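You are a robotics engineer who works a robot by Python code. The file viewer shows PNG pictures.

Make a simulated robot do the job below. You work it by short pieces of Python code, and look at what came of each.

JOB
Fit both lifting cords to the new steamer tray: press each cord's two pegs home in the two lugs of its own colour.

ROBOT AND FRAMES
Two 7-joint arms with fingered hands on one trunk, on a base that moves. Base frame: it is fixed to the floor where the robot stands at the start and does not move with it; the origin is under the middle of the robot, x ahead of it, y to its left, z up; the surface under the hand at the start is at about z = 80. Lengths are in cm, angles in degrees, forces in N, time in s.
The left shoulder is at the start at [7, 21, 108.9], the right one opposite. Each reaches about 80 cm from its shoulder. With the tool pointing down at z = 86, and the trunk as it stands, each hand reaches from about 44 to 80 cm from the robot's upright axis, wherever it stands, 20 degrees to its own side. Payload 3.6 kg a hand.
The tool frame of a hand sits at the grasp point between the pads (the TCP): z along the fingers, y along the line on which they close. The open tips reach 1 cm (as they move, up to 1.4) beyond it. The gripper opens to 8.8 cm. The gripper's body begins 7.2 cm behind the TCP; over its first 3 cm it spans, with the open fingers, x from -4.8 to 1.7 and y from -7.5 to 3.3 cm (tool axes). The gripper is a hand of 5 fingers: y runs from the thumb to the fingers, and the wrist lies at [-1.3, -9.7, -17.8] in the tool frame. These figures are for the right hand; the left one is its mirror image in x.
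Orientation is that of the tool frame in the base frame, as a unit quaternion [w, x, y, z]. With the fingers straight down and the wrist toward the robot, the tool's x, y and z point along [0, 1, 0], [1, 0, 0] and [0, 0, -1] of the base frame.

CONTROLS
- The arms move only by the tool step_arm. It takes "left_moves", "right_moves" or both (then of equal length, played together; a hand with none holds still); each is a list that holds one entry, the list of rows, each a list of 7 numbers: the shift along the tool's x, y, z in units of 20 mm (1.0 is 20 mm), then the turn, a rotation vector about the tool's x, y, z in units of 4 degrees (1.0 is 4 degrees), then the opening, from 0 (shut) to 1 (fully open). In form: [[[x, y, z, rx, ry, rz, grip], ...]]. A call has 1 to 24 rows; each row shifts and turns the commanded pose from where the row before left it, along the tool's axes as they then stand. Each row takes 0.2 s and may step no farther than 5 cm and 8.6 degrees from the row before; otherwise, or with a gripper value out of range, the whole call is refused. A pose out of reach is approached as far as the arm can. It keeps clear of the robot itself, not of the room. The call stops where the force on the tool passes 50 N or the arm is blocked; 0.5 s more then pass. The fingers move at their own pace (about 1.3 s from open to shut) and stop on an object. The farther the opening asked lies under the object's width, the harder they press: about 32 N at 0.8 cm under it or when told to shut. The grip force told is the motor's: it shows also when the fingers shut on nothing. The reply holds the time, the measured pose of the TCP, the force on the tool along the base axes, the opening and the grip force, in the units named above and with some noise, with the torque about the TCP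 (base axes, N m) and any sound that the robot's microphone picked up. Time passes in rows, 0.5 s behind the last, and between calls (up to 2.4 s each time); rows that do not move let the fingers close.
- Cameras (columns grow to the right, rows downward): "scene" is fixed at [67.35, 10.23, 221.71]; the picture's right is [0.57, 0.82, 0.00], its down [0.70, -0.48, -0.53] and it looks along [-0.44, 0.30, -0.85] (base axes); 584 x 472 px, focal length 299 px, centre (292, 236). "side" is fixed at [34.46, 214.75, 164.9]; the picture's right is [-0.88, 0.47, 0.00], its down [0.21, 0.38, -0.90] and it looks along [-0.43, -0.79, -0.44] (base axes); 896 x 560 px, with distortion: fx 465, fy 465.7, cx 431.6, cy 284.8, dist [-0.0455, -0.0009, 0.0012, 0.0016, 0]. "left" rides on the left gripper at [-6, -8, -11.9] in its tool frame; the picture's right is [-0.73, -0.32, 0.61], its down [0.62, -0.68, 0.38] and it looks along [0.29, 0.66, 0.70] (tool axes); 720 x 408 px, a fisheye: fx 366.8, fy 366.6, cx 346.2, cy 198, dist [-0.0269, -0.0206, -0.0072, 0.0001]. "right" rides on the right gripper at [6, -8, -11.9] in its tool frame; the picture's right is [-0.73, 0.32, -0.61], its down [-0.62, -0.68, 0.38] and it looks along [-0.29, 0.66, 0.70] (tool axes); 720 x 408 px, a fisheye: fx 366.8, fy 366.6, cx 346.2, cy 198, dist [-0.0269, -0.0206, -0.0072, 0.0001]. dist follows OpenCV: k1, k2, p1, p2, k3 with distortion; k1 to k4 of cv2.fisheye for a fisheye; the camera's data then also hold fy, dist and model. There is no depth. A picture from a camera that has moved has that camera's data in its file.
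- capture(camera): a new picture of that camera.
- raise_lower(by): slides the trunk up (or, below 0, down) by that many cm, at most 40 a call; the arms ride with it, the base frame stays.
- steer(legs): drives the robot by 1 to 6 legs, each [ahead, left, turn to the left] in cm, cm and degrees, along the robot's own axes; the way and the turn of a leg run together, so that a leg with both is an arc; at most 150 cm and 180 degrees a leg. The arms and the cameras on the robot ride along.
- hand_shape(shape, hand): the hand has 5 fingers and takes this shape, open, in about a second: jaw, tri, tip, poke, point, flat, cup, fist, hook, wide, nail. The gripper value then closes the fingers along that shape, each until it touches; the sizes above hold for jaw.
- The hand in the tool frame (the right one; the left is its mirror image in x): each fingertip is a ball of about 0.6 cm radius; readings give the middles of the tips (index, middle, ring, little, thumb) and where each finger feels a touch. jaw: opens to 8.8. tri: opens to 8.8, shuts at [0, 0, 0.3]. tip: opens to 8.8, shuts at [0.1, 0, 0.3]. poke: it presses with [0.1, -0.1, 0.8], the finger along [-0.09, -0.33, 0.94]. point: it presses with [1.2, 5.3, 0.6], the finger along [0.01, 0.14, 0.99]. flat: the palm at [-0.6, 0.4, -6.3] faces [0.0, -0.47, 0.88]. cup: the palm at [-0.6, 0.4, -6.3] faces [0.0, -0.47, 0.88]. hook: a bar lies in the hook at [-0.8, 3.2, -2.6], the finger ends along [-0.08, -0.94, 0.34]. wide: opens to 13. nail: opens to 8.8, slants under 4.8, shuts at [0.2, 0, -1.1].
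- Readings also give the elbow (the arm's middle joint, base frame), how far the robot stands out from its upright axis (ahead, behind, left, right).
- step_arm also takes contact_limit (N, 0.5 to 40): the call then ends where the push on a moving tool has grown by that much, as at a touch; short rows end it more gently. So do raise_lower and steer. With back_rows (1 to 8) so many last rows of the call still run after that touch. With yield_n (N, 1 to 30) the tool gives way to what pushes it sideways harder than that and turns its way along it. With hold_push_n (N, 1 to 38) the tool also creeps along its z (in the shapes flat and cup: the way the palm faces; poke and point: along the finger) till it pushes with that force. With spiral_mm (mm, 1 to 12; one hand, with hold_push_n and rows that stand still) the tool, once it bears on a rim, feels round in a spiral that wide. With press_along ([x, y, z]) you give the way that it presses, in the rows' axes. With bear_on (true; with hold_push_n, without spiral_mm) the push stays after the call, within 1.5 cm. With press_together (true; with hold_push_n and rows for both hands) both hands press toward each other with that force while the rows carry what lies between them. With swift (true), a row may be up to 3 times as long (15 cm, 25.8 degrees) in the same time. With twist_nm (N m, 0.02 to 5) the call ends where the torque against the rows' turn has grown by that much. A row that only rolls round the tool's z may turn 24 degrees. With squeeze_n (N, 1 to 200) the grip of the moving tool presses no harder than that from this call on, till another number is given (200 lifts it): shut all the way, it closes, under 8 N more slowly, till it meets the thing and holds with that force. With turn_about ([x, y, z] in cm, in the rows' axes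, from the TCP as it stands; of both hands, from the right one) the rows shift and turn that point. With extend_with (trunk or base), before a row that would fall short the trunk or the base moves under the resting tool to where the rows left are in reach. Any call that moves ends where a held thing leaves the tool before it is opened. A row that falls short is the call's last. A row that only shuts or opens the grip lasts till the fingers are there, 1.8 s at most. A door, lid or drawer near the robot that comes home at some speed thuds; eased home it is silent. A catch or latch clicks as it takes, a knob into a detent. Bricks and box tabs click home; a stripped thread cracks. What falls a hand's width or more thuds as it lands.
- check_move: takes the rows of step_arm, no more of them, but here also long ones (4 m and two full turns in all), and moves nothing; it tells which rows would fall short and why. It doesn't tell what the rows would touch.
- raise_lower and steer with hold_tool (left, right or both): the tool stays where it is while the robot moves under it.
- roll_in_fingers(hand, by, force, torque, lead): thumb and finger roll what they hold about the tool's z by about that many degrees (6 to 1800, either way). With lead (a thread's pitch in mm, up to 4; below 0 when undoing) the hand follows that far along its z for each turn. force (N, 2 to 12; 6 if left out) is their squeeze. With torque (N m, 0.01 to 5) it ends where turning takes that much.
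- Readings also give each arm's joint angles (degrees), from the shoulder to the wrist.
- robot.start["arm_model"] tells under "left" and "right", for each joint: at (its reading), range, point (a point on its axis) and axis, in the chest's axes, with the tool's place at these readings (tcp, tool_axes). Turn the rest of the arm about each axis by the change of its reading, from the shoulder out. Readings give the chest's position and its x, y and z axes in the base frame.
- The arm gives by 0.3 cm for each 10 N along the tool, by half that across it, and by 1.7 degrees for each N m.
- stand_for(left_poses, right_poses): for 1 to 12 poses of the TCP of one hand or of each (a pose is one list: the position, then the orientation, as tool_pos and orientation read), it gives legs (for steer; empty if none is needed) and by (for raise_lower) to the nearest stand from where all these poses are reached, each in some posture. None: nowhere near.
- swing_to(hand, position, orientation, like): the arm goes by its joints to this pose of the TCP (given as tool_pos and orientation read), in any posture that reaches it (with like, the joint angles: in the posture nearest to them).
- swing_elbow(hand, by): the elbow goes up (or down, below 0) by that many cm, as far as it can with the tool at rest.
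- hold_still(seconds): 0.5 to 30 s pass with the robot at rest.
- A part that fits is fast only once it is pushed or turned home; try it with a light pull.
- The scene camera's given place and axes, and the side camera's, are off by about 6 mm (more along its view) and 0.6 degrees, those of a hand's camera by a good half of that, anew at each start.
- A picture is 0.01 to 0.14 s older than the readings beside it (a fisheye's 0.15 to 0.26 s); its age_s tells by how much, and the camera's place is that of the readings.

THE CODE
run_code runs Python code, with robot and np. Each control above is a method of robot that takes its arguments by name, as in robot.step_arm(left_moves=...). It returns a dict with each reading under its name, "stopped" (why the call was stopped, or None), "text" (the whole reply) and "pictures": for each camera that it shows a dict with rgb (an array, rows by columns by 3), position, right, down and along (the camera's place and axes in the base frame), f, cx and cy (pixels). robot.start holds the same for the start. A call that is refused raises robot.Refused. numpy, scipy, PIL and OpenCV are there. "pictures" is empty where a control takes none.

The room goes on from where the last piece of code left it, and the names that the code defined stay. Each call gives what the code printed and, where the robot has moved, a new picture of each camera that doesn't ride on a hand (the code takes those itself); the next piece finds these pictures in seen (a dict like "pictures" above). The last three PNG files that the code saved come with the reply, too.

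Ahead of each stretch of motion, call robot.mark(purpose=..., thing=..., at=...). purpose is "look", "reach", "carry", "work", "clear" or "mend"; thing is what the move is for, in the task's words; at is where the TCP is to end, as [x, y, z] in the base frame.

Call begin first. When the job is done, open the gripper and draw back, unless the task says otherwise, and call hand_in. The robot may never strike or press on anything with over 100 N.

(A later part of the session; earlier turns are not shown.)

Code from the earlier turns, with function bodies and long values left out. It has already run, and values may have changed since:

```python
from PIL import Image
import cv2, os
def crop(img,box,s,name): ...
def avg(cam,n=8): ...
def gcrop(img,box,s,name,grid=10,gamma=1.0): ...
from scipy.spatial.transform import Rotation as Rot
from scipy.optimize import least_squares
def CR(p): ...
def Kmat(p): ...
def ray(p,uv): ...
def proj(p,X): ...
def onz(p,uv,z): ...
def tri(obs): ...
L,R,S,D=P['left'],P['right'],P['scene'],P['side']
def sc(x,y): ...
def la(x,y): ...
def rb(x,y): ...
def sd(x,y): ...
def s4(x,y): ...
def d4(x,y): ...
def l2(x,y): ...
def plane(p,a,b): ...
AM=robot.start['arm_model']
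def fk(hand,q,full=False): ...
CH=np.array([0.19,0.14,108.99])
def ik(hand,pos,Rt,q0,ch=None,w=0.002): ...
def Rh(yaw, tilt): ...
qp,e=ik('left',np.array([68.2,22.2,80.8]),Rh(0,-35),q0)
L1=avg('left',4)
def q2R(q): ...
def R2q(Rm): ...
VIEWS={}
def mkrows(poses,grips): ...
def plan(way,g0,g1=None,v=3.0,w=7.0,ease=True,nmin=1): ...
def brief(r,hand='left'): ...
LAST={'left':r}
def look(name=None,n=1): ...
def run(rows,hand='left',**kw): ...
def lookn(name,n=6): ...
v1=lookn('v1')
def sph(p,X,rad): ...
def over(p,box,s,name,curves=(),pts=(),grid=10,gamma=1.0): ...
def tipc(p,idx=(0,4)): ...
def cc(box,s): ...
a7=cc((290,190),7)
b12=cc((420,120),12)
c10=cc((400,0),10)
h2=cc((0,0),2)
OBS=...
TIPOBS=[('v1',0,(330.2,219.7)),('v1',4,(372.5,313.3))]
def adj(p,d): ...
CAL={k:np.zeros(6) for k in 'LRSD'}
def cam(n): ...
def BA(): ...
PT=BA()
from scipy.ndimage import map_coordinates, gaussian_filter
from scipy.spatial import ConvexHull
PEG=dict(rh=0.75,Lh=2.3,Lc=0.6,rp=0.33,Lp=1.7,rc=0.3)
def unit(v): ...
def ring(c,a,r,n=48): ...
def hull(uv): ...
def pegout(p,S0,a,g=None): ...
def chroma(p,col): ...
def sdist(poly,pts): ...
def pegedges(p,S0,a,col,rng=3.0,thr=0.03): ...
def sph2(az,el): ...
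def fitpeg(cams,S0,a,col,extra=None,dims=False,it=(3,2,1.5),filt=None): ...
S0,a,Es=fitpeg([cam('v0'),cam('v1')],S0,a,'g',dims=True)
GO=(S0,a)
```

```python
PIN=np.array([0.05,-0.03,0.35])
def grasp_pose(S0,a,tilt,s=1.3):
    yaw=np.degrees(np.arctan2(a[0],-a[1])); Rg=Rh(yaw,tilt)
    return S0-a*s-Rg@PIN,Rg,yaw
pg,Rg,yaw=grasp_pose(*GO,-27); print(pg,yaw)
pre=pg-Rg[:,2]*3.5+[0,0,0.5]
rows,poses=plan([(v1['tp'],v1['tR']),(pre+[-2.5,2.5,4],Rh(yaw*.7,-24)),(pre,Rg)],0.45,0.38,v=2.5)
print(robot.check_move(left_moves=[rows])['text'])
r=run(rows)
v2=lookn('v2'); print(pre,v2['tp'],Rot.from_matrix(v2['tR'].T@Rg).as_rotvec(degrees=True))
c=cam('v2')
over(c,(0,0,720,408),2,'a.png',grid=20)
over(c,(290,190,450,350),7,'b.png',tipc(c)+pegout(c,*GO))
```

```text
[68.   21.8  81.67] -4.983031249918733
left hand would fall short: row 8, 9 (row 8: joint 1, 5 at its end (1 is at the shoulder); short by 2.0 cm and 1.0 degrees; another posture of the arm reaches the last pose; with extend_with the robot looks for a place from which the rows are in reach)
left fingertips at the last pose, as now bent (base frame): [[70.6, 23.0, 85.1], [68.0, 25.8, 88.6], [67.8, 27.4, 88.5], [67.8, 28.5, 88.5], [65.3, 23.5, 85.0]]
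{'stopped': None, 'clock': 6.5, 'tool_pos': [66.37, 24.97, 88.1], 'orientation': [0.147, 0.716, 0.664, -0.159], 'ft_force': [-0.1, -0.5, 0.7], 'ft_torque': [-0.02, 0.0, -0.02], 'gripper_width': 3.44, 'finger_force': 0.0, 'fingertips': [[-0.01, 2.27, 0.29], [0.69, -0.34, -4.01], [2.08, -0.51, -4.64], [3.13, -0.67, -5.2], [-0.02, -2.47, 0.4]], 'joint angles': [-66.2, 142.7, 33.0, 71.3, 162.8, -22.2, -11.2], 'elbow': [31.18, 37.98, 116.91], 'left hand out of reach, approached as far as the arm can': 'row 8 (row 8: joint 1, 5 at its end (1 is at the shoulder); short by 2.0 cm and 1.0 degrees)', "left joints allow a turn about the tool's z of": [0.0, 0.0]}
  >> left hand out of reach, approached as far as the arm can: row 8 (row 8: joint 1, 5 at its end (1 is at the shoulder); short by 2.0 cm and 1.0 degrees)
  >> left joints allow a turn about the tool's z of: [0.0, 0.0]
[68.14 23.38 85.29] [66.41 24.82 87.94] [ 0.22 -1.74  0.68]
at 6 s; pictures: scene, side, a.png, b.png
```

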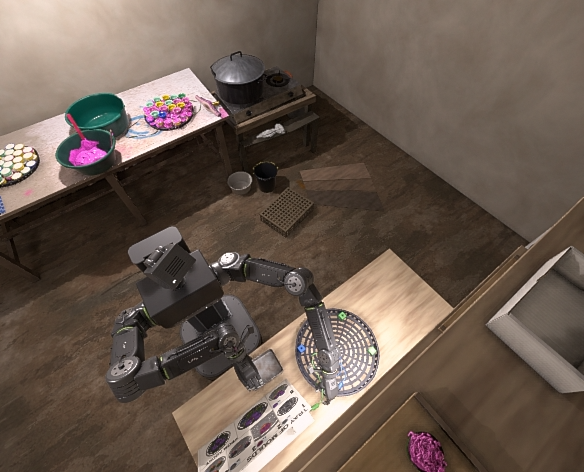

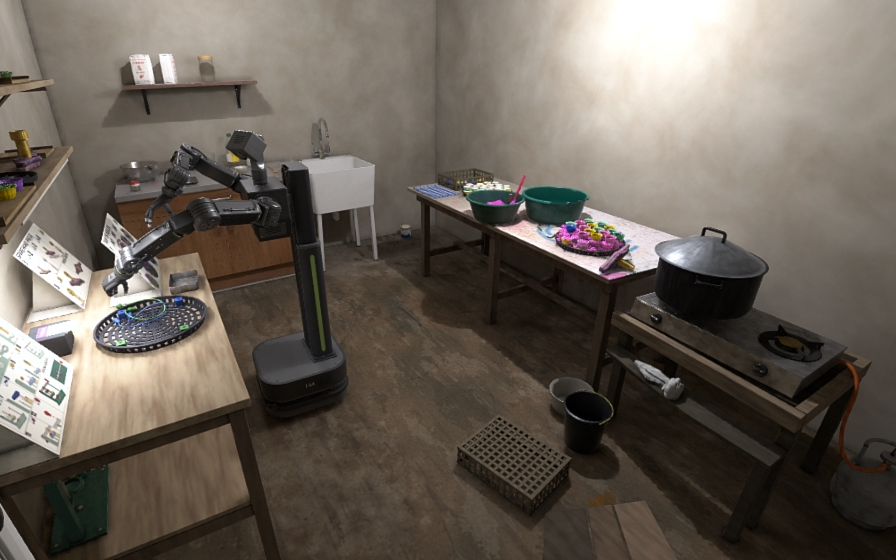

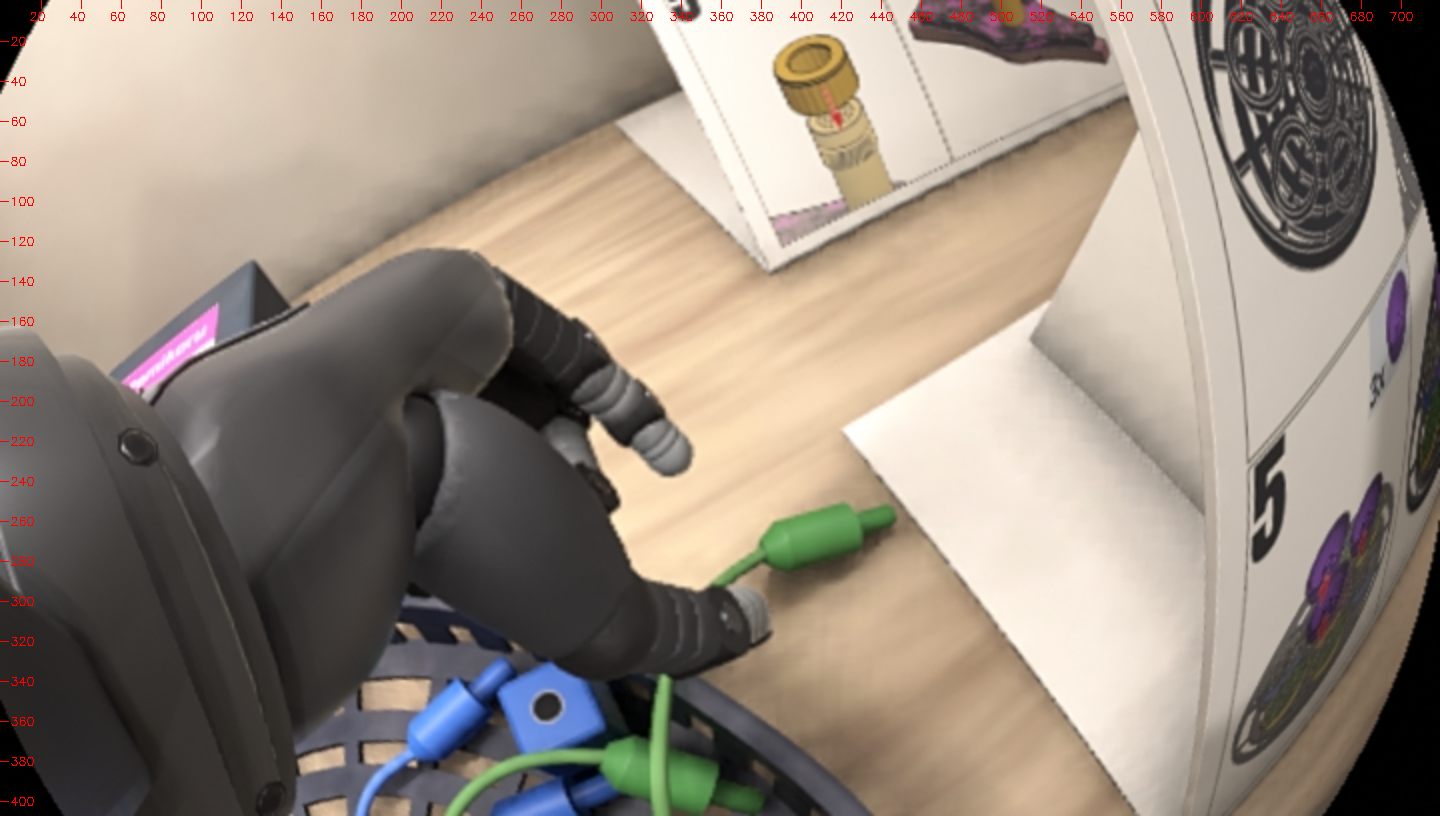

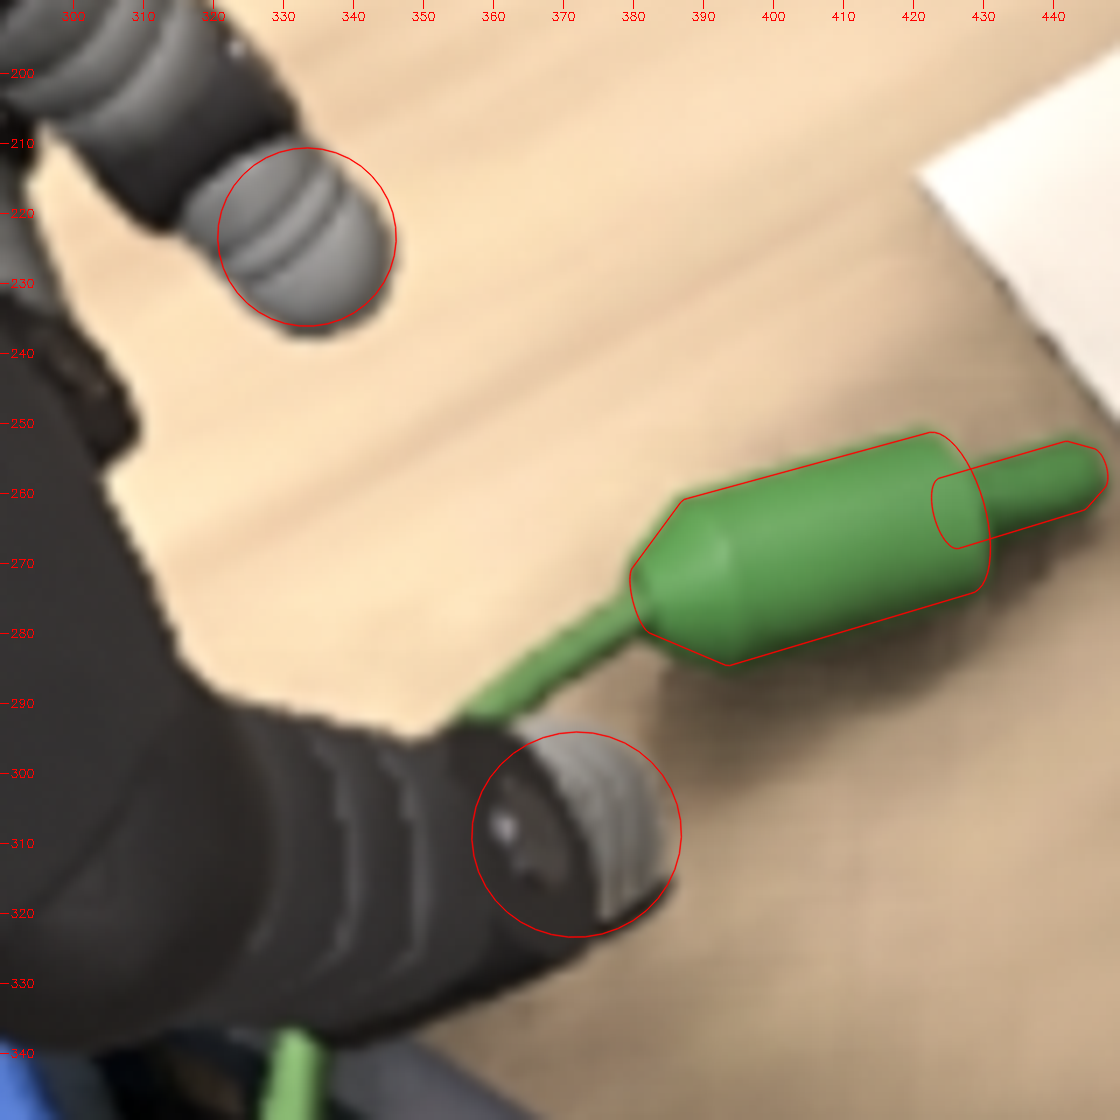

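```python
qn=np.array(r['left_joint angles']); print(fk('left',qn)[0]+CH, r['chest position'], r['trunk travel left (down, up)'])
RG=np.array(AM['left']['range'])
def margin(q): return np.min(np.minimum(q-RG[:,0],RG[:,1]-q))
def ikm(pos,Rt,q0,ch,w=0.0):
    def f(q):
        p,Rq=fk('left',q); m=np.minimum(q-RG[:,0],RG[:,1]-q)
        return np.r_[p+ch-pos,Rot.from_matrix(Rq.T@Rt).as_rotvec()*30,0.01*np.maximum(0,25-m),0.0005*(q-q0)]
    s=least_squares(f,np.clip(q0,RG[:,0]+1.1,RG[:,1]-1.1),bounds=(RG[:,0]+1,RG[:,1]-1))
    return s.x,np.linalg.norm(s.fun[:6])
for dz in (0,-5,-10,-15,-20):
  for dx,dy in ((0,0),(0,-10),(0,10)):
    ch=CH+[dx,dy,dz]
    q,e=ikm(pg+[0,0,.5],Rg,qn,ch); print(dz,dx,dy,q.round(),round(e,2),round(margin(q)),(fk('left',q,True)[2][3]+ch).round())
qb,e=ik('left',v2['tp'],v2['tR'],qp); print(qb,e)
for t in np.linspace(0,1,7): print(fk('left',qn+(qb-qn)*t)[0]+CH)
print(robot.stand_for(left_poses=[[*pg,*R2q(Rg)]])['text'])
```

```text
[66.14 24.74 88.58] [0.24, 0.16, 108.98] [-62.5, 31.5]
0 0 0 [-65. 146.  27.  80. 163. -10.  -7.] 5.31 1 [ 32.  37. 118.]
0 0 -10 [-65. 137.  28.  75. 163. -18. -15.] 6.46 1 [ 29.  31. 117.]
0 0 10 [-65. 146.  35.  90.  98.  -6.  59.] 7.86 1 [ 32.  47. 118.]
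-5 0 0 [-65. 146.  31.  75. 163. -17.  -7.] 2.57 1 [ 32.  37. 113.]
-5 0 -10 [-65. 137.  32.  69. 163. -26. -16.] 3.95 1 [ 29.  31. 112.]
-5 0 10 [-65. 146.  40.  86. 114. -12.  43.] 5.31 1 [ 32.  47. 113.]
-10 0 0 [-65. 146.  36.  68. 161. -26.  -6.] 0.37 1 [ 32.  37. 108.]
-10 0 -10 [-65. 138.  36.  62. 163. -35. -16.] 1.81 1 [ 30.  30. 107.]
-10 0 10 [-65. 146.  46.  82. 118. -20.  38.] 3.31 1 [ 32.  46. 109.]
-15 0 0 [-65. 143.  48.  66. 143. -35.   7.] 0.01 1 [ 31.  38. 103.]
-15 0 -10 [-65. 140.  39.  53. 163. -44. -15.] 0.12 1 [ 30.  29. 102.]
-15 0 10 [-65. 146.  54.  77. 118. -29.  36.] 1.97 1 [ 32.  46. 104.]
-20 0 0 [-61. 143.  50.  64. 141. -41.  10.] 0.01 4 [ 31.  38. 100.]
-20 0 -10 [-65. 138.  51.  49. 149. -52.  -7.] 0.02 1 [30. 30. 98.]
-20 0 10 [-65. 146.  62.  73. 117. -38.  36.] 1.33 1 [32. 46. 99.]
[ 69.13  46.24 -64.26  69.64  85.59 -52.4   20.02] 0.0003642225944282725
[66.14 24.74 88.58]
[62.42 46.11 97.8 ]
[53.57 59.42 97.95]
[48.74 61.81 90.33]
[51.82 54.02 82.66]
[59.53 40.   81.56]
[66.41 24.82 87.94]
legs: [[7.5, 0.0, 0.0]]
by: 0.0
at 6 s; pictures: scene, side
```

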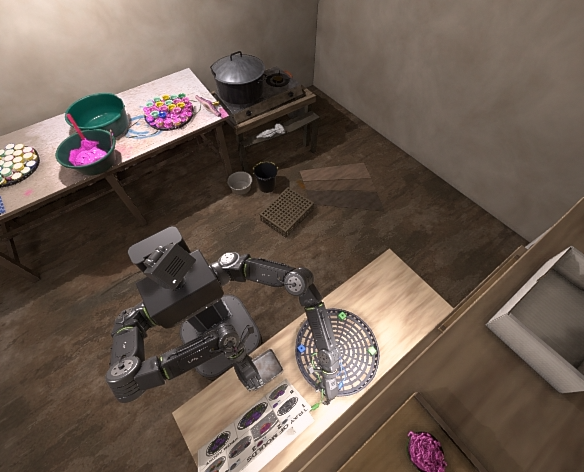

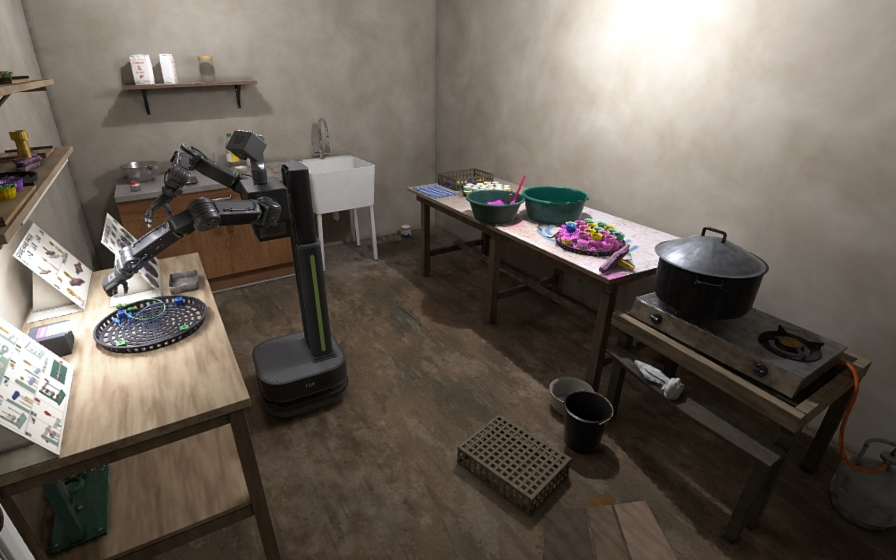

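```python
tests=[('go',pg,Rg),('b1',np.array([63.7,33,81.4]),Rh(0,-35)),('b2',np.array([67.8,34.7,81.4]),Rh(19,-35)),('gi',np.array([58,35,81.4]),Rh(-40,-35))]
for nm,k,yws in (('Gn','Gnear',(0,-20,-40)),('Gf','Gfar',(0,-20,-40)),('Bn','Bnear',(-20,-40,-60)),('Bf','Bfar',(-20,-40,-60))):
    for y in yws: tests.append((nm+str(y),PT[k]+[0,0,1.5],Rh(y,50)))
for dz in (-18,-24,-30):
    print('dz',dz); ch=CH+[0,0,dz]
    for nm,p_,R_ in tests:
        best=None
        for qs in (np.array([-55,135,50,66,141,-41,10.]),np.array([-30,115,20,100,60,-41,0.]),np.array([-30,115,20,100,0,-41,0.])):
            q,e=ikm(p_,R_,qs,ch)
            if q[1]>90 and (best is None or (e<.1 and margin(q)>margin(best[0])+3) or best[1]>.1): best=(q,e)
        if best: q,e=best; print('  ',nm,q.round(),round(e,2),round(margin(q)),(fk('left',q,True)[2][3]+ch).round())
```

```text
dz -18
   go [-63. 143.  49.  65. 142. -38.   9.] 0.01 3 [ 31.  38. 101.]
   b1 [-61. 125.  48.  69. 148. -42.  -1.] 0.01 5 [25. 45. 99.]
   b2 [-56. 132.  37.  69. 141. -28.  24.] 0.01 10 [ 26.  43. 101.]
   gi [-65. 129.  49.  52. 163. -78. -41.] 2.26 1 [27. 43. 98.]
   Gn0 [  3. 122. -14. 118.  48. -56.  35.] 0.0 25 [  9.  47. 107.]
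   Gn-20 [ 19. 122. -31. 119.  49. -33.  18.] 0.0 25 [  4.  48. 106.]
   Gn-40 [ 28. 122. -42. 113.  93. -13. -40.] 0.0 25 [  2.  48. 105.]
   Gf0 [-54. 134.  33.  66.  64. -48.  18.] 0.01 12 [ 27.  42. 102.]
   Gf-20 [-47. 127.  27.  72.  70. -29.  -1.] 0.0 19 [ 23.  45. 103.]
   Gf-40 [-44. 124.  22.  69. 126. -17. -67.] 0.0 22 [ 21.  46. 102.]
   Bn-20 [-22. 135.  25. 138.  52. -70.  53.] 0.01 6 [ 18.  42. 111.]
   Bn-40 [-13. 117.  18. 141.  46. -56.  29.] 0.01 3 [ 13.  48. 105.]
   Bn-60 [ 10. 109.  -5. 138.  58. -34.  -3.] 0.0 6 [  8.  50. 101.]
   Bf-20 [-54. 143.  47.  91.  55. -59.  30.] 0.01 4 [ 29.  38. 105.]
   Bf-40 [-50. 135.  43.  96.  54. -39.  16.] 0.0 12 [ 26.  41. 104.]
   Bf-60 [-47. 130.  38.  94.  80. -19. -22.] 0.0 17 [ 24.  43. 104.]
dz -24
   go [-59. 144.  52.  61. 141. -46.  11.] 0.01 3 [30. 37. 97.]
   b1 [-56. 127.  50.  66. 145. -49.   4.] 0.01 10 [25. 44. 95.]
   b2 [-51. 133.  38.  66. 139. -36.  26.] 0.0 14 [26. 42. 97.]
   gi [-61. 130.  50.  52. 163. -80. -36.] 2.69 1 [27. 43. 94.]
   Gn0 [  8. 124. -10. 114.  59. -58.  24.] 0.0 23 [  8.  47. 102.]
   Gn-20 [ 24. 122. -25. 115.  67. -39.   0.] 0.0 25 [  3.  48. 100.]
   Gn-40 [ 41. 117. -37. 109.  99. -31. -48.] 0.0 30 [ 1. 49. 96.]
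   Gf0 [-52. 135.  39.  62.  69. -53.   7.] 0.01 12 [26. 42. 98.]
   Gf-20 [-45. 127.  35.  68.  79. -37. -15.] 0.0 20 [23. 45. 97.]
   Gf-40 [-42. 123.  31.  65. 119. -28. -65.] 0.0 24 [21. 46. 97.]
   Bn-20 [-13. 135.  28. 134.  65. -68.  42.] 0.01 10 [ 15.  42. 107.]
   Bn-40 [ -5. 119.  22. 137.  62. -56.  18.] 0.0 7 [ 11.  47. 101.]
   Bn-60 [-24.  94.  49. 134.  75. -57. -22.] 0.0 10 [11. 51. 88.]
   Bf-20 [-50. 143.  50.  88.  62. -61.  21.] 0.01 4 [ 28.  37. 100.]
   Bf-40 [-48. 134.  50.  93.  66. -44.   3.] 0.0 13 [25. 42. 99.]
   Bf-60 [-45. 129.  46.  90.  93. -28. -36.] 0.0 18 [23. 44. 98.]
dz -30
   go [-58. 146.  60.  53. 136. -56.  13.] 0.01 1 [31. 36. 92.]
   b1 [-53. 130.  53.  59. 144. -57.   7.] 0.01 13 [25. 43. 91.]
   b2 [-50. 135.  45.  59. 136. -46.  28.] 0.01 12 [26. 41. 92.]
   gi [-53. 130.  48.  54. 163. -80. -32.] 4.38 1 [25. 43. 91.]
   Gn0 [  9. 127.  -4. 109.  70. -61.  14.] 0.0 20 [ 7. 46. 97.]
   Gn-20 [ 28. 116. -14. 109.  76. -52. -14.] 0.0 29 [ 3. 49. 92.]
   Gn-40 [ 43. 112. -26. 104. 100. -47. -51.] 0.0 34 [ 2. 50. 88.]
   Gf0 [-50. 137.  45.  54.  73. -57.  -4.] 0.01 10 [27. 40. 93.]
   Gf-20 [-45. 128.  44.  61.  85. -45. -26.] 0.0 19 [23. 44. 92.]
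   Gf-40 [-43. 125.  41.  57. 117. -39. -67.] 0.0 22 [21. 45. 92.]
   Bn-20 [ -7. 136.  31. 128.  76. -68.  31.] 0.0 11 [ 12.  41. 102.]
   Bn-40 [  0. 122.  26. 131.  76. -56.   8.] 0.0 13 [ 9. 46. 97.]
   Bn-60 [ -6. 103.  38. 128.  87. -56. -25.] 0.0 16 [10. 50. 87.]
   Bf-20 [-47. 145.  54.  82.  69. -64.  12.] 0.01 2 [27. 37. 96.]
   Bf-40 [-46. 135.  57.  87.  74. -50.  -8.] 0.0 12 [25. 41. 94.]
   Bf-60 [-44. 129.  54.  84. 101. -37. -44.] 0.0 18 [23. 43. 93.]
at 6 s; pictures: none, as the robot has not moved
```

```python
print('poster bottom edge',onz(cam('S'),s4(484,597),80),onz(cam('S'),s4(280,770),80))
r=robot.raise_lower(by=-20,hold_tool='left'); LAST['left']=r; brief(r); print(r['right_tool_pos'],r['chest position'],r['right_ft_force'])
v3=lookn('v3'); print(v3['tp'])
rows,poses=plan([(v3['tp'],v3['tR']),(pre,Rg),(pg,Rg)],0.38,0.38,v=1.5)
print(robot.check_move(left_moves=[rows])['text'])
c=cam('v3')
over(c,(290,190,450,350),6,'b.png',tipc(c)+pegout(c,*GO))
R2=robot.capture(camera='right')['pictures']['right']; gcrop(R2['rgb'],(0,0,720,408),2,'c.png',20)
```

```text
poster bottom edge [52.76 17.49 80.  ] [54.18 -8.19 80.  ]
{'stopped': None, 'clock': 10.0, 'tool_pos': [66.51, 24.9, 88.3], 'orientation': [0.147, 0.716, 0.664, -0.159], 'ft_force': [0.8, -0.6, -0.2], 'ft_torque': [0.02, -0.01, 0.0], 'gripper_width': 3.43, 'finger_force': 0.0, 'fingertips': [[-0.01, 2.27, 0.29], [0.69, -0.34, -4.01], [2.08, -0.51, -4.64], [3.13, -0.67, -5.2], [-0.02, -2.47, 0.4]], 'joint angles': [-46.8, 146.5, 32.6, 63.4, 158.3, -45.1, 2.1], 'elbow': [27.96, 36.23, 105.03]}
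[46.71, 7.92, 87.22] [0.37, 0.04, 88.88] [-0.2, 0.4, 0.0]
[66.39 24.91 88.18]
every row is in reach
left fingertips at the last pose, as now bent (base frame): [[70.3, 21.4, 81.3], [67.9, 24.2, 84.8], [67.8, 25.8, 84.8], [67.8, 26.9, 84.8], [65.6, 21.8, 81.3]]
at 10 s; pictures: scene, side, b.png, c.png
```

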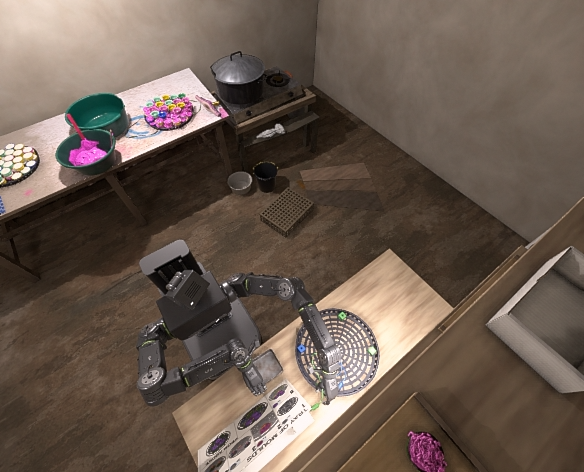

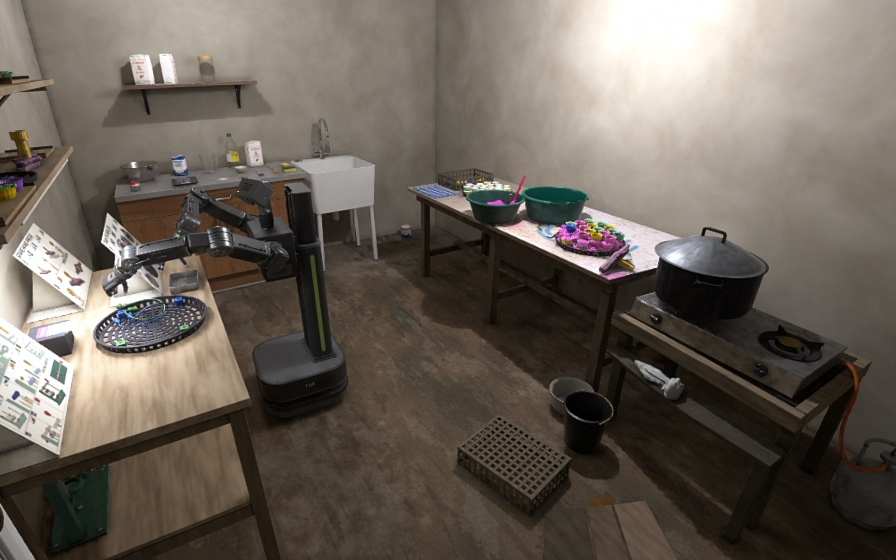

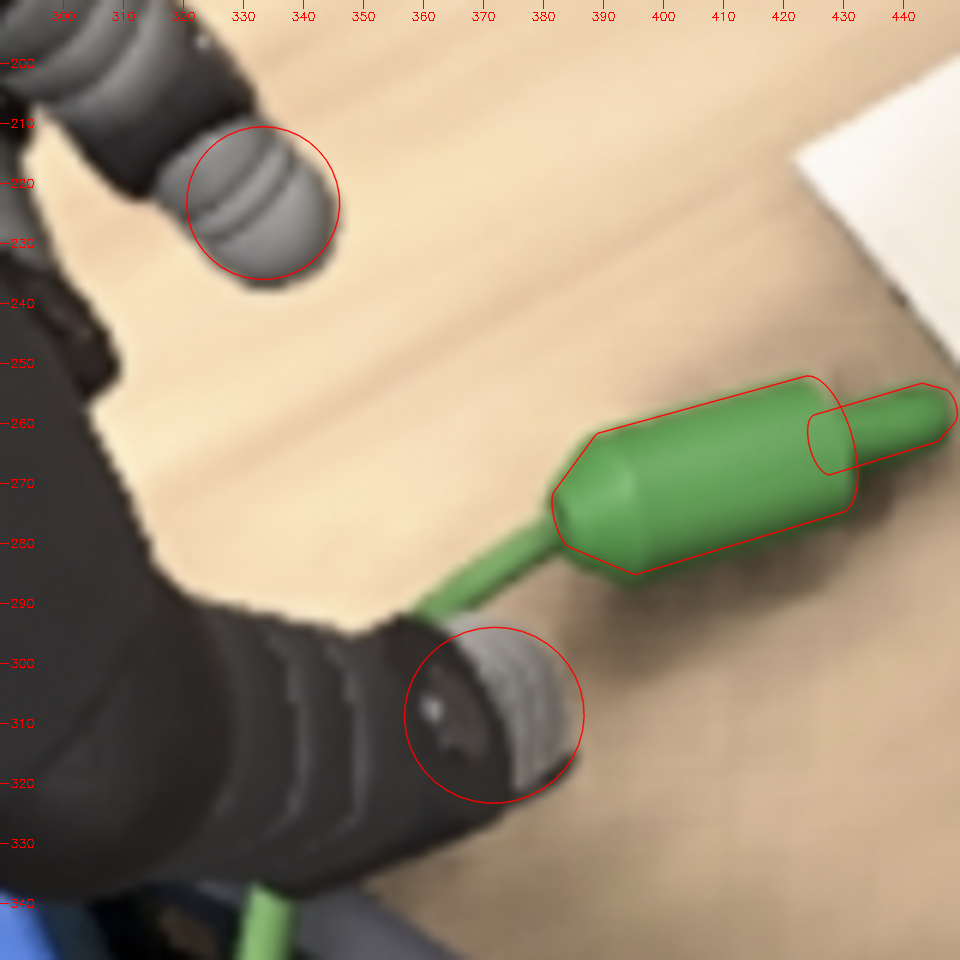

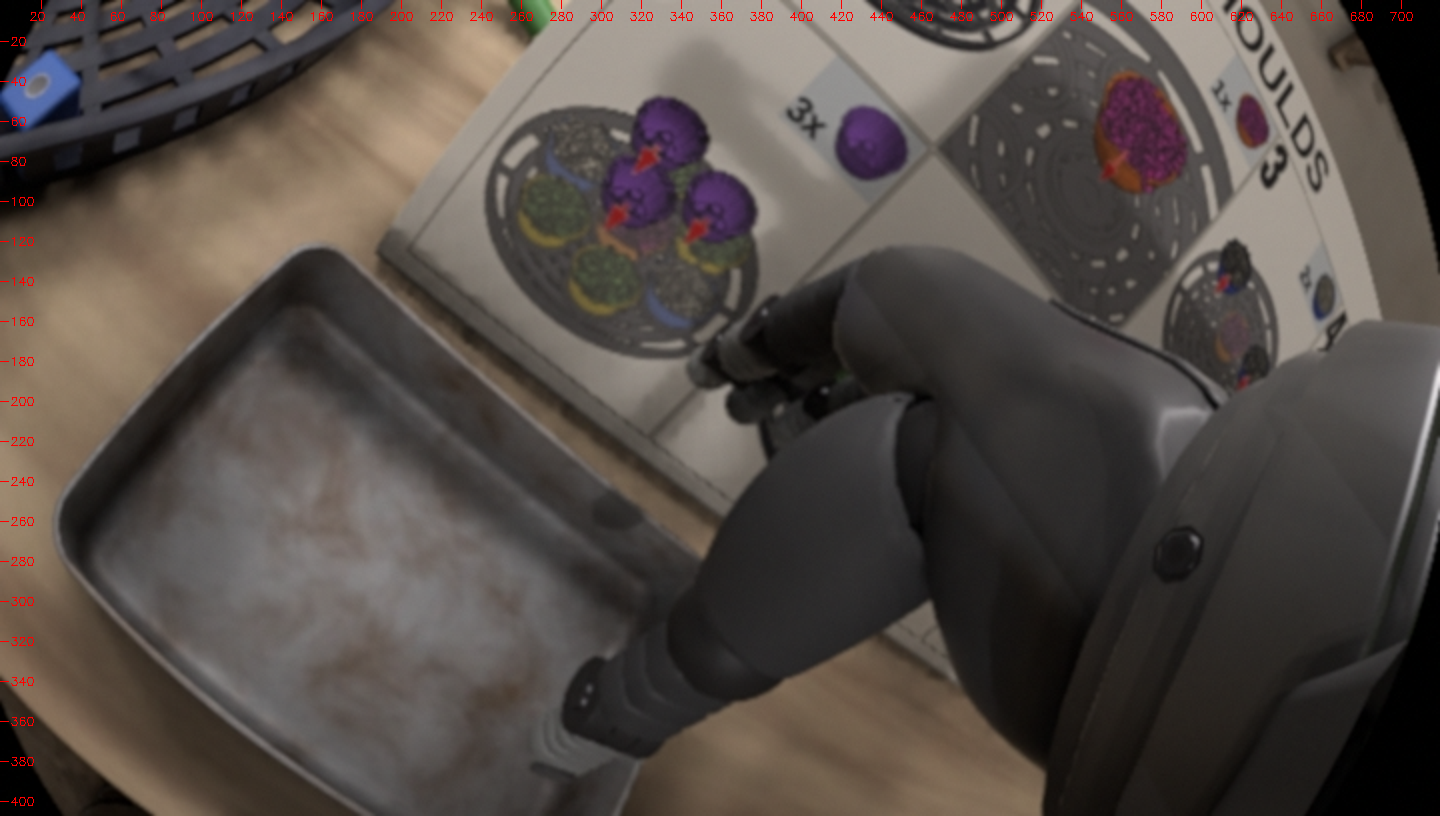

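```python
S0,a,Es=fitpeg([cam('v0'),cam('v1'),cam('v2'),cam('v3')],*GO,'g',dims=True); GO=(S0,a)
pg,Rg,yaw=grasp_pose(*GO,-27); print(pg,yaw)
pre=pg-Rg[:,2]*3.0
rows,poses=plan([(v3['tp'],v3['tR']),(pre,Rg),(pg,Rg)],0.38,0.38,v=1.5)
t=robot.check_move(left_moves=[rows])['text']; print(t)
assert t.startswith('every')
r=run(rows,contact_limit=6)
v4=lookn('v4'); print(pg,v4['tp'],Rot.from_matrix(v4['tR'].T@Rg).as_rotvec(degrees=True))
c=cam('v4')
over(c,(0,0,720,408),2,'a.png',grid=20)
over(c,(290,190,450,350),6,'b.png',tipc(c)+pegout(c,*GO))
```

```text
fit S [67.8  20.55 81.04] a [-0.06 -0.94 -0.33] med res 0.26 322 {'rh': np.float64(0.7654788657993181), 'Lh': np.float64(2.3400925756220654), 'Lc': 0.6, 'rp': np.float64(0.34445321356796443), 'Lp': np.float64(1.5939974335628042), 'rc': 0.3}
[67.91 21.89 81.81] -3.581232894928723
every row is in reach
left fingertips at the last pose, as now bent (base frame): [[70.2, 21.6, 81.5], [67.8, 24.3, 85.0], [67.6, 25.9, 85.0], [67.5, 27.0, 85.0], [65.5, 21.9, 81.5]]
{'stopped': None, 'clock': 13.4, 'tool_pos': [67.82, 22.0, 81.7], 'orientation': [0.162, 0.709, 0.666, -0.167], 'ft_force': [-0.1, 1.3, -0.4], 'ft_torque': [-0.01, 0.01, 0.0], 'gripper_width': 3.43, 'finger_force': 0.1, 'fingertips': [[-0.01, 2.27, 0.29], [0.69, -0.34, -4.01], [2.08, -0.51, -4.64], [3.13, -0.67, -5.2], [-0.02, -2.47, 0.4]], 'joint angles': [-58.0, 143.6, 44.8, 66.7, 143.5, -37.7, 11.3], 'elbow': [30.14, 37.69, 100.9], "left joints allow a turn about the tool's z of": [20.0, -40.0]}
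  >> left joints allow a turn about the tool's z of: [20.0, -40.0]
[67.91 21.89 81.81] [68.   21.93 81.74] [ 0.31 -0.1  -0.02]
at 13 s; pictures: scene, side, a.png, b.png
```

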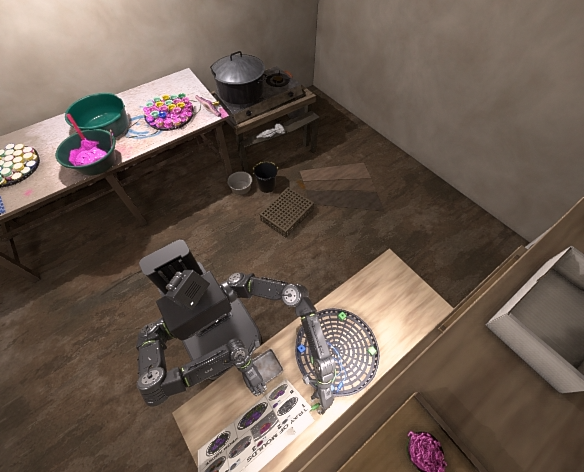

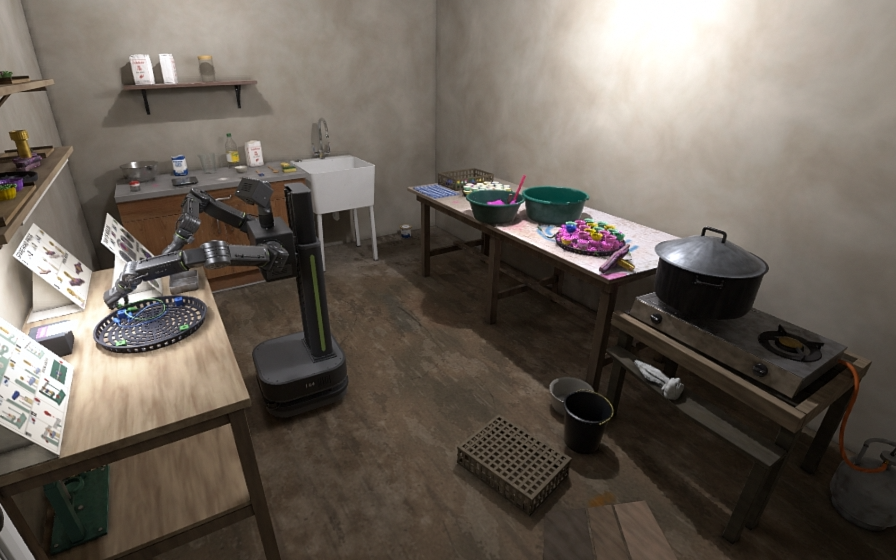

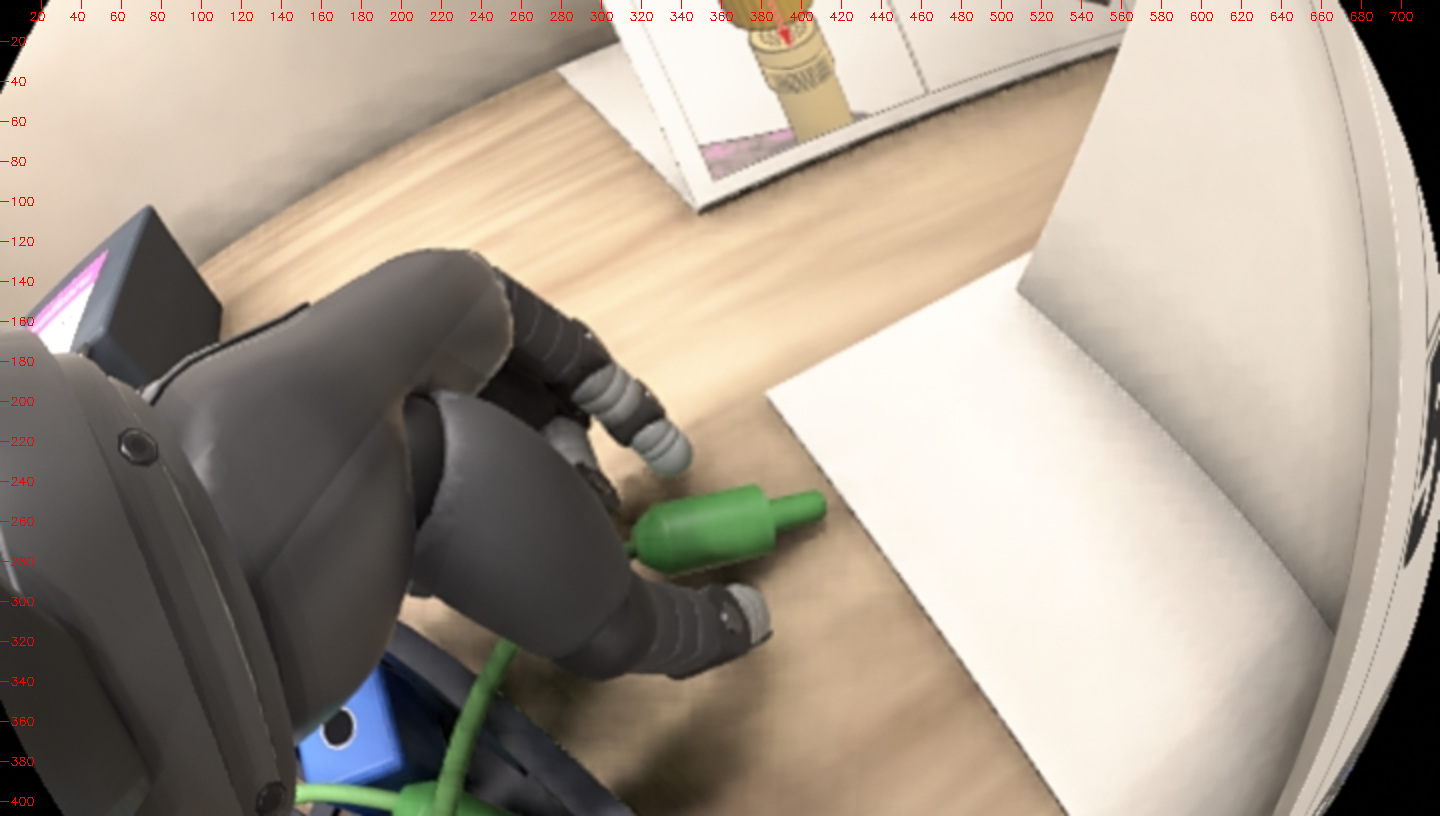

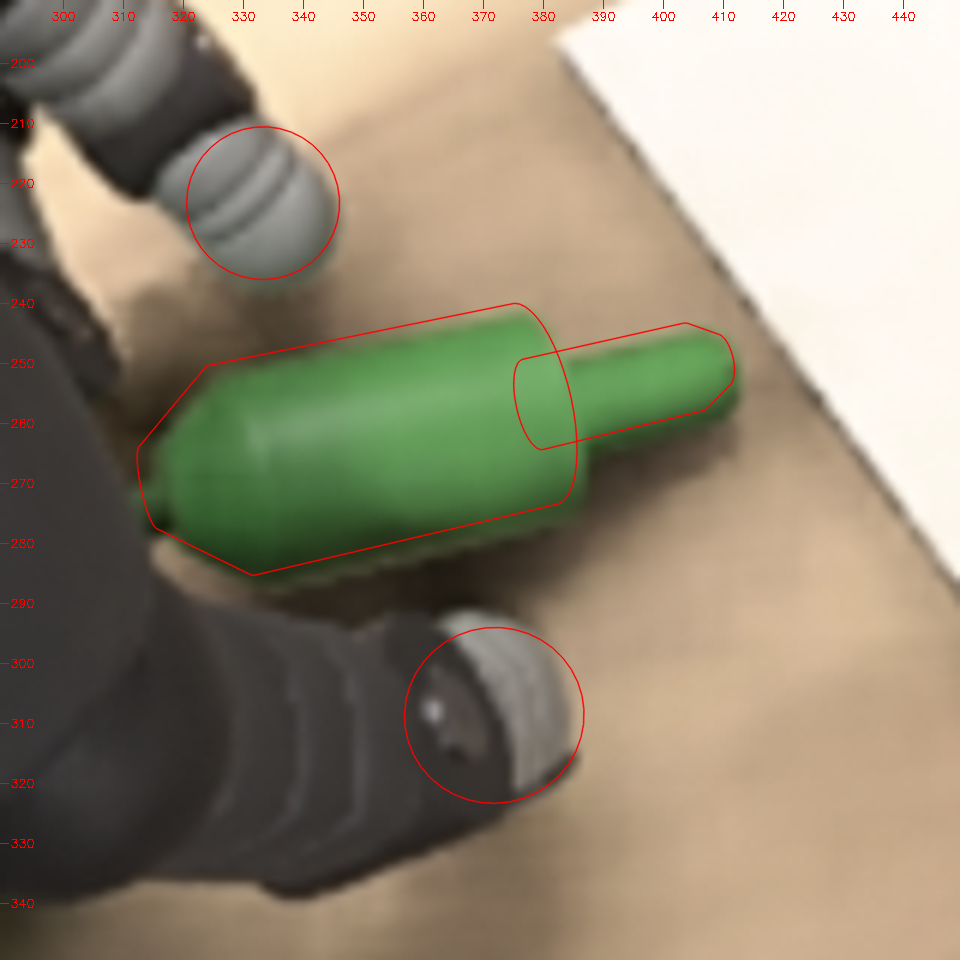

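```python
def snapcorner(v,uv,win=4):
    g=cv2.cvtColor(VIEWS[v]['rgb'],cv2.COLOR_RGB2GRAY).astype(np.float32)
    return cv2.cornerSubPix(g,np.array([[uv]],np.float32),(win,win),(-1,-1),(3,50,0.001)).ravel().astype(float)
def holec(v,uv,rad):
    # centroid of the not-lug-coloured spot
    im=VIEWS[v]['rgb'].astype(float); yy,xx=np.mgrid[:im.shape[0],:im.shape[1]]; c=np.array(uv,float)
    for _ in range(3):
        d=np.hypot(xx-c[0],yy-c[1]); bg=np.median(im[(d>rad)&(d<rad+1.5)],0)
        sat=lambda a:(a.max(-1)-a.min(-1))/(a.max(-1)+20)
        w=np.clip(np.maximum((sat(bg)-sat(im))/sat(bg),np.linalg.norm(im-bg,axis=2)/90),0,1); w=np.clip((w-0.25)/0.4,0,1)*(d<=rad)
        c=np.array([(w*xx).sum(),(w*yy).sum()])/w.sum()
    return c
for v,uv,rad in (('v2',h2(547,707),11),('v4',h2(338,727),14),('v1',a7(677,228),8)):
    OBS['Bfar'][v]=holec(v,uv,rad); print(v,uv,OBS['Bfar'][v])
OBS['pbase'].update(v2=cc((290,190),7)(915,172),v4=cc((290,190),6)(552,37))
OBS['box'].update(v2=h2(253,260),v4=h2(149,204))
OBS['p2c']={'v1':h2(893,170),'v2':h2(771,271),'v4':h2(698,212)}
OBS['p2d']={'v1':h2(757,68),'v2':h2(615,122),'v4':h2(556,69)}
OBS['pin']={'v1':h2(1082,208),'v2':h2(1031,339),'v4':h2(1018,289)}
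c7=cc((290,190),7); c6=cc((290,190),6)
OBS['gob'].update(v2=c7(640,608),v4=c6(150,495)); OBS['got'].update(v2=c7(1100,476),v4=c6(735,378))
TIPOBS+= [('v2',0,c7(307,249)),('v2',4,c7(565,820))]
PT=BA()
S0,a,Es=fitpeg([cam('v0'),cam('v1'),cam('v2'),cam('v4')],*GO,'g',dims=True); GO=(S0,a)
c=cam('v4'); print('in tool: S',c['tR'].T@(S0-c['tp']),'a',c['tR'].T@a)
d=c['tp']+c['tR']@PIN-S0; print('pinch along',d@a,'off axis',d-a*(d@a))
over(c,(290,190,450,350),6,'b.png',tipc(c)+pegout(c,*GO))
```

```text
v2 (273.0, 353.0) [273.25 353.03]
v4 (168.5, 363.0) [165.67 360.83]
v1 (386.2142857142857, 222.07142857142856) [386.54 222.21]
{'L': array([ 0.39,  0.26, -0.35,  0.16, -0.07,  0.62]), 'R': array([ 0.07, -0.04, -0.03, -0.02,  0.08,  0.31]), 'S': array([ 0.06, -0.02, -0.1 , -0.01,  0.32,  0.12]), 'D': array([ 0.01,  0.03, -0.19, -0.29, -0.03,  0.1 ])} [0.06 0.07 0.19 0.11 0.14 0.15]
Bnear [46.72 30.17 82.62] [0.12 0.1  0.2 ] {'v0': [-0.2, -0.4], 'R': [-0.3, 0.2], 'S': [0.1, 0.2], 'D': [0.3, 0.2]}
Bfar [66.38 30.96 82.63] [0.14 0.06 0.2 ] {'v0': [0.2, -0.1], 'v1': [-0.0, -0.1], 'R': [0.1, 0.1], 'S': [0.2, 0.1], 'D': [-0.3, -0.0], 'v2': [-0.6, -0.9], 'v4': [0.2, 1.2]}
Bf_c1 [67.67 29.64 82.6 ] [0.19 0.06 0.26] {'v0': [-0.2, -0.2], 'v1': [-0.1, 0.0], 'R': [-0.1, 0.3]}
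Bf_c2 [65.01 29.58 82.52] [0.18 0.07 0.26] {'v0': [-0.0, -0.3], 'v1': [-0.1, 0.2], 'R': [0.2, 0.1]}
Bf_c3 [67.63 32.3  82.54] [0.25 0.07 0.31] {'v0': [-0.6, 0.1], 'v1': [0.3, 0.0]}
Gnear [45.78 54.74 82.63] [0.17 0.14 0.2 ] {'v0': [0.1, 0.0], 'S': [0.2, -0.0], 'D': [-0.0, 0.1]}
Gfar [65.38 55.39 82.62] [0.24 0.29 0.2 ] {'S': [-0.0, -0.1], 'D': [-0.1, -0.1]}
gob [68.25 23.36 81.48] [0.15 0.05 0.24] {'v0': [0.1, -0.8], 'v1': [-0.5, 0.2], 'R': [0.2, -0.3], 'S': [-0.3, 0.1], 'v2': [-0.2, -0.2], 'v4': [0.3, 0.3]}
got [67.83 18.9  79.92] [0.17 0.07 0.29] {'v0': [0.4, -0.1], 'v1': [-0.3, 0.2], 'v2': [0.4, 0.3], 'v4': [-0.2, -0.3]}
gib [64.34 30.15 82.42] [0.19 0.07 0.29] {'v0': [0.1, -0.5], 'v1': [-0.4, 0.1], 'R': [0.0, 0.6]}
git [61.59 26.89 80.42] [0.16 0.07 0.27] {'v0': [0.5, -0.3], 'v1': [-0.3, 0.3], 'R': [0.3, -0.0]}
b1b [63.85 34.76 81.16] [0.18 0.08 0.27] {'v0': [0.3, 0.2], 'v1': [0.1, -0.0], 'R': [0.0, -0.6]}
b2b [67.51 36.65 81.09] [0.21 0.09 0.28] {'v0': [0.2, 0.1], 'v1': [0.1, 0.2], 'R': [0.4, -1.1]}
b2t [68.99 32.31 81.38] [0.36 0.1  0.47] {'v1': [-0.2, -0.4], 'R': [-0.6, 0.5]}
pbase [71.93 18.53 79.79] [0.2  0.08 0.28] {'v0': [0.1, -0.2], 'v1': [0.0, 0.3], 'D': [-0.3, 0.3], 'v2': [0.3, 0.4], 'v4': [-0.2, -0.4]}
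pbot [52.73 17.63 79.6 ] [0.13 0.09 0.28] {'v0': [0.4, 0.9], 'v1': [-0.0, -1.1], 'R': [-0.3, -0.2], 'S': [-0.1, -0.1], 'D': [0.9, -0.4]}
p3 [ 93.33  59.85 106.72] [0.68 0.41 0.25] {'v0': [-0.5, -0.8], 'v1': [0.3, 0.5]}
box [92.31 38.91 87.16] [0.34 0.14 0.23] {'v0': [-0.5, 0.4], 'v1': [0.6, 1.1], 'v2': [0.3, -0.4], 'v4': [-0.4, -0.2]}
p2c [81.57 16.45 79.31] [0.46 0.15 0.41] {'v1': [0.2, 1.3], 'v2': [-0.6, 0.1], 'v4': [0.3, -0.6]}
p2d [100.73  17.36  79.67] [0.67 0.13 0.34] {'v1': [-0.4, 0.4], 'v2': [0.3, -0.0], 'v4': [0.0, -0.2]}
pin [71.58  9.66 79.2 ] [0.31 0.32 0.45] {'v1': [0.1, 0.6], 'v2': [0.0, -0.0], 'v4': [-0.0, -0.2]}
tip v1 0 [0.25 0.36]
tip v1 4 [-0.5  -0.25]
tip v2 0 [-0.29 -1.46]
tip v2 4 [1.19 1.77]
fit S [68.06 20.48 80.41] a [-0.06 -0.93 -0.36] med res 0.27 368 {'rh': np.float64(0.7844755174657998), 'Lh': np.float64(2.452453500184866), 'Lc': 0.6, 'rp': np.float64(0.36531663840648015), 'Lp': np.float64(1.6659210302700989), 'rc': 0.3}
in tool: S [-0.69  0.14  1.84] a [-0.67 -0.01  0.74]
pinch along -1.6016508768374864 off axis [-0.2  -0.15  0.43]
at 13 s; pictures: b.png
```

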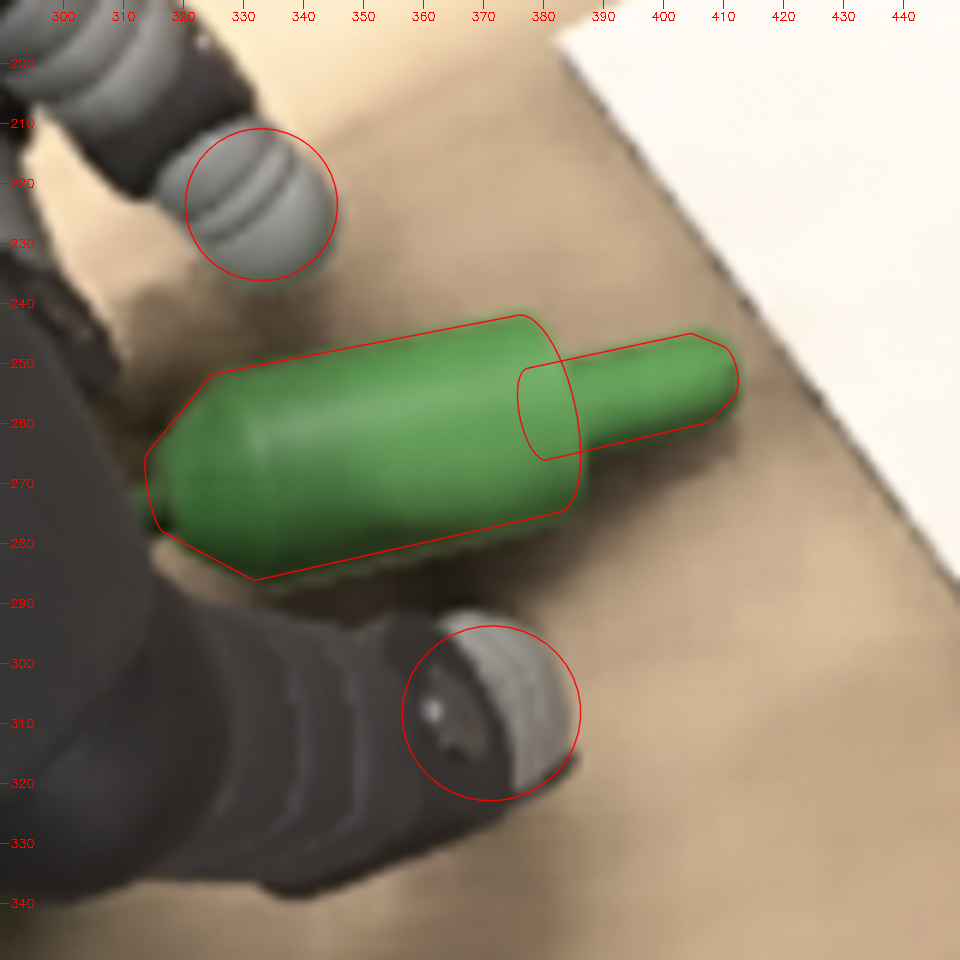

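```python
c=cam('v0')
i1=over(c,(295,160,345,210),10,'a.png',tipc(c),gamma=0.7); i2=over(c,(370,340,420,390),10,'a.png',tipc(c),gamma=0.7)
c=cam('v1')
i3=over(c,(305,195,355,245),10,'a.png',tipc(c),gamma=0.7); i4=over(c,(350,290,400,340),10,'a.png',tipc(c),gamma=0.7)
Image.fromarray(np.vstack([np.hstack([i1,i2]),np.hstack([i3,i4])])).save('a.png')
c=cam('v4'); i1=over(c,(140,335,200,395),10,'b.png',pts=[proj(c,PT['Bfar'])]); c=cam('v2'); i2=over(c,(243,323,303,383),10,'b.png',pts=[proj(c,PT['Bfar'])])
Image.fromarray(np.hstack([i1,i2])).save('b.png')
print(VIEWS['v0']['tips'],VIEWS['v1']['tips'],VIEWS['v2']['tips'])
```

```text
[[-0.05  4.96  0.17]
 [ 0.83 -0.28 -3.47]
 [ 2.11 -0.69 -4.16]
 [ 3.11 -0.65 -4.68]
 [ 0.02 -4.98  0.08]] [[ 0.06  2.58  0.32]
 [ 0.69 -0.34 -4.01]
 [ 2.08 -0.51 -4.64]
 [ 3.13 -0.67 -5.2 ]
 [ 0.04 -2.66  0.4 ]] [[-0.01  2.27  0.29]
 [ 0.69 -0.34 -4.01]
 [ 2.08 -0.51 -4.64]
 [ 3.13 -0.67 -5.2 ]
 [-0.02 -2.47  0.4 ]]
at 13 s; pictures: a.png, b.png
```

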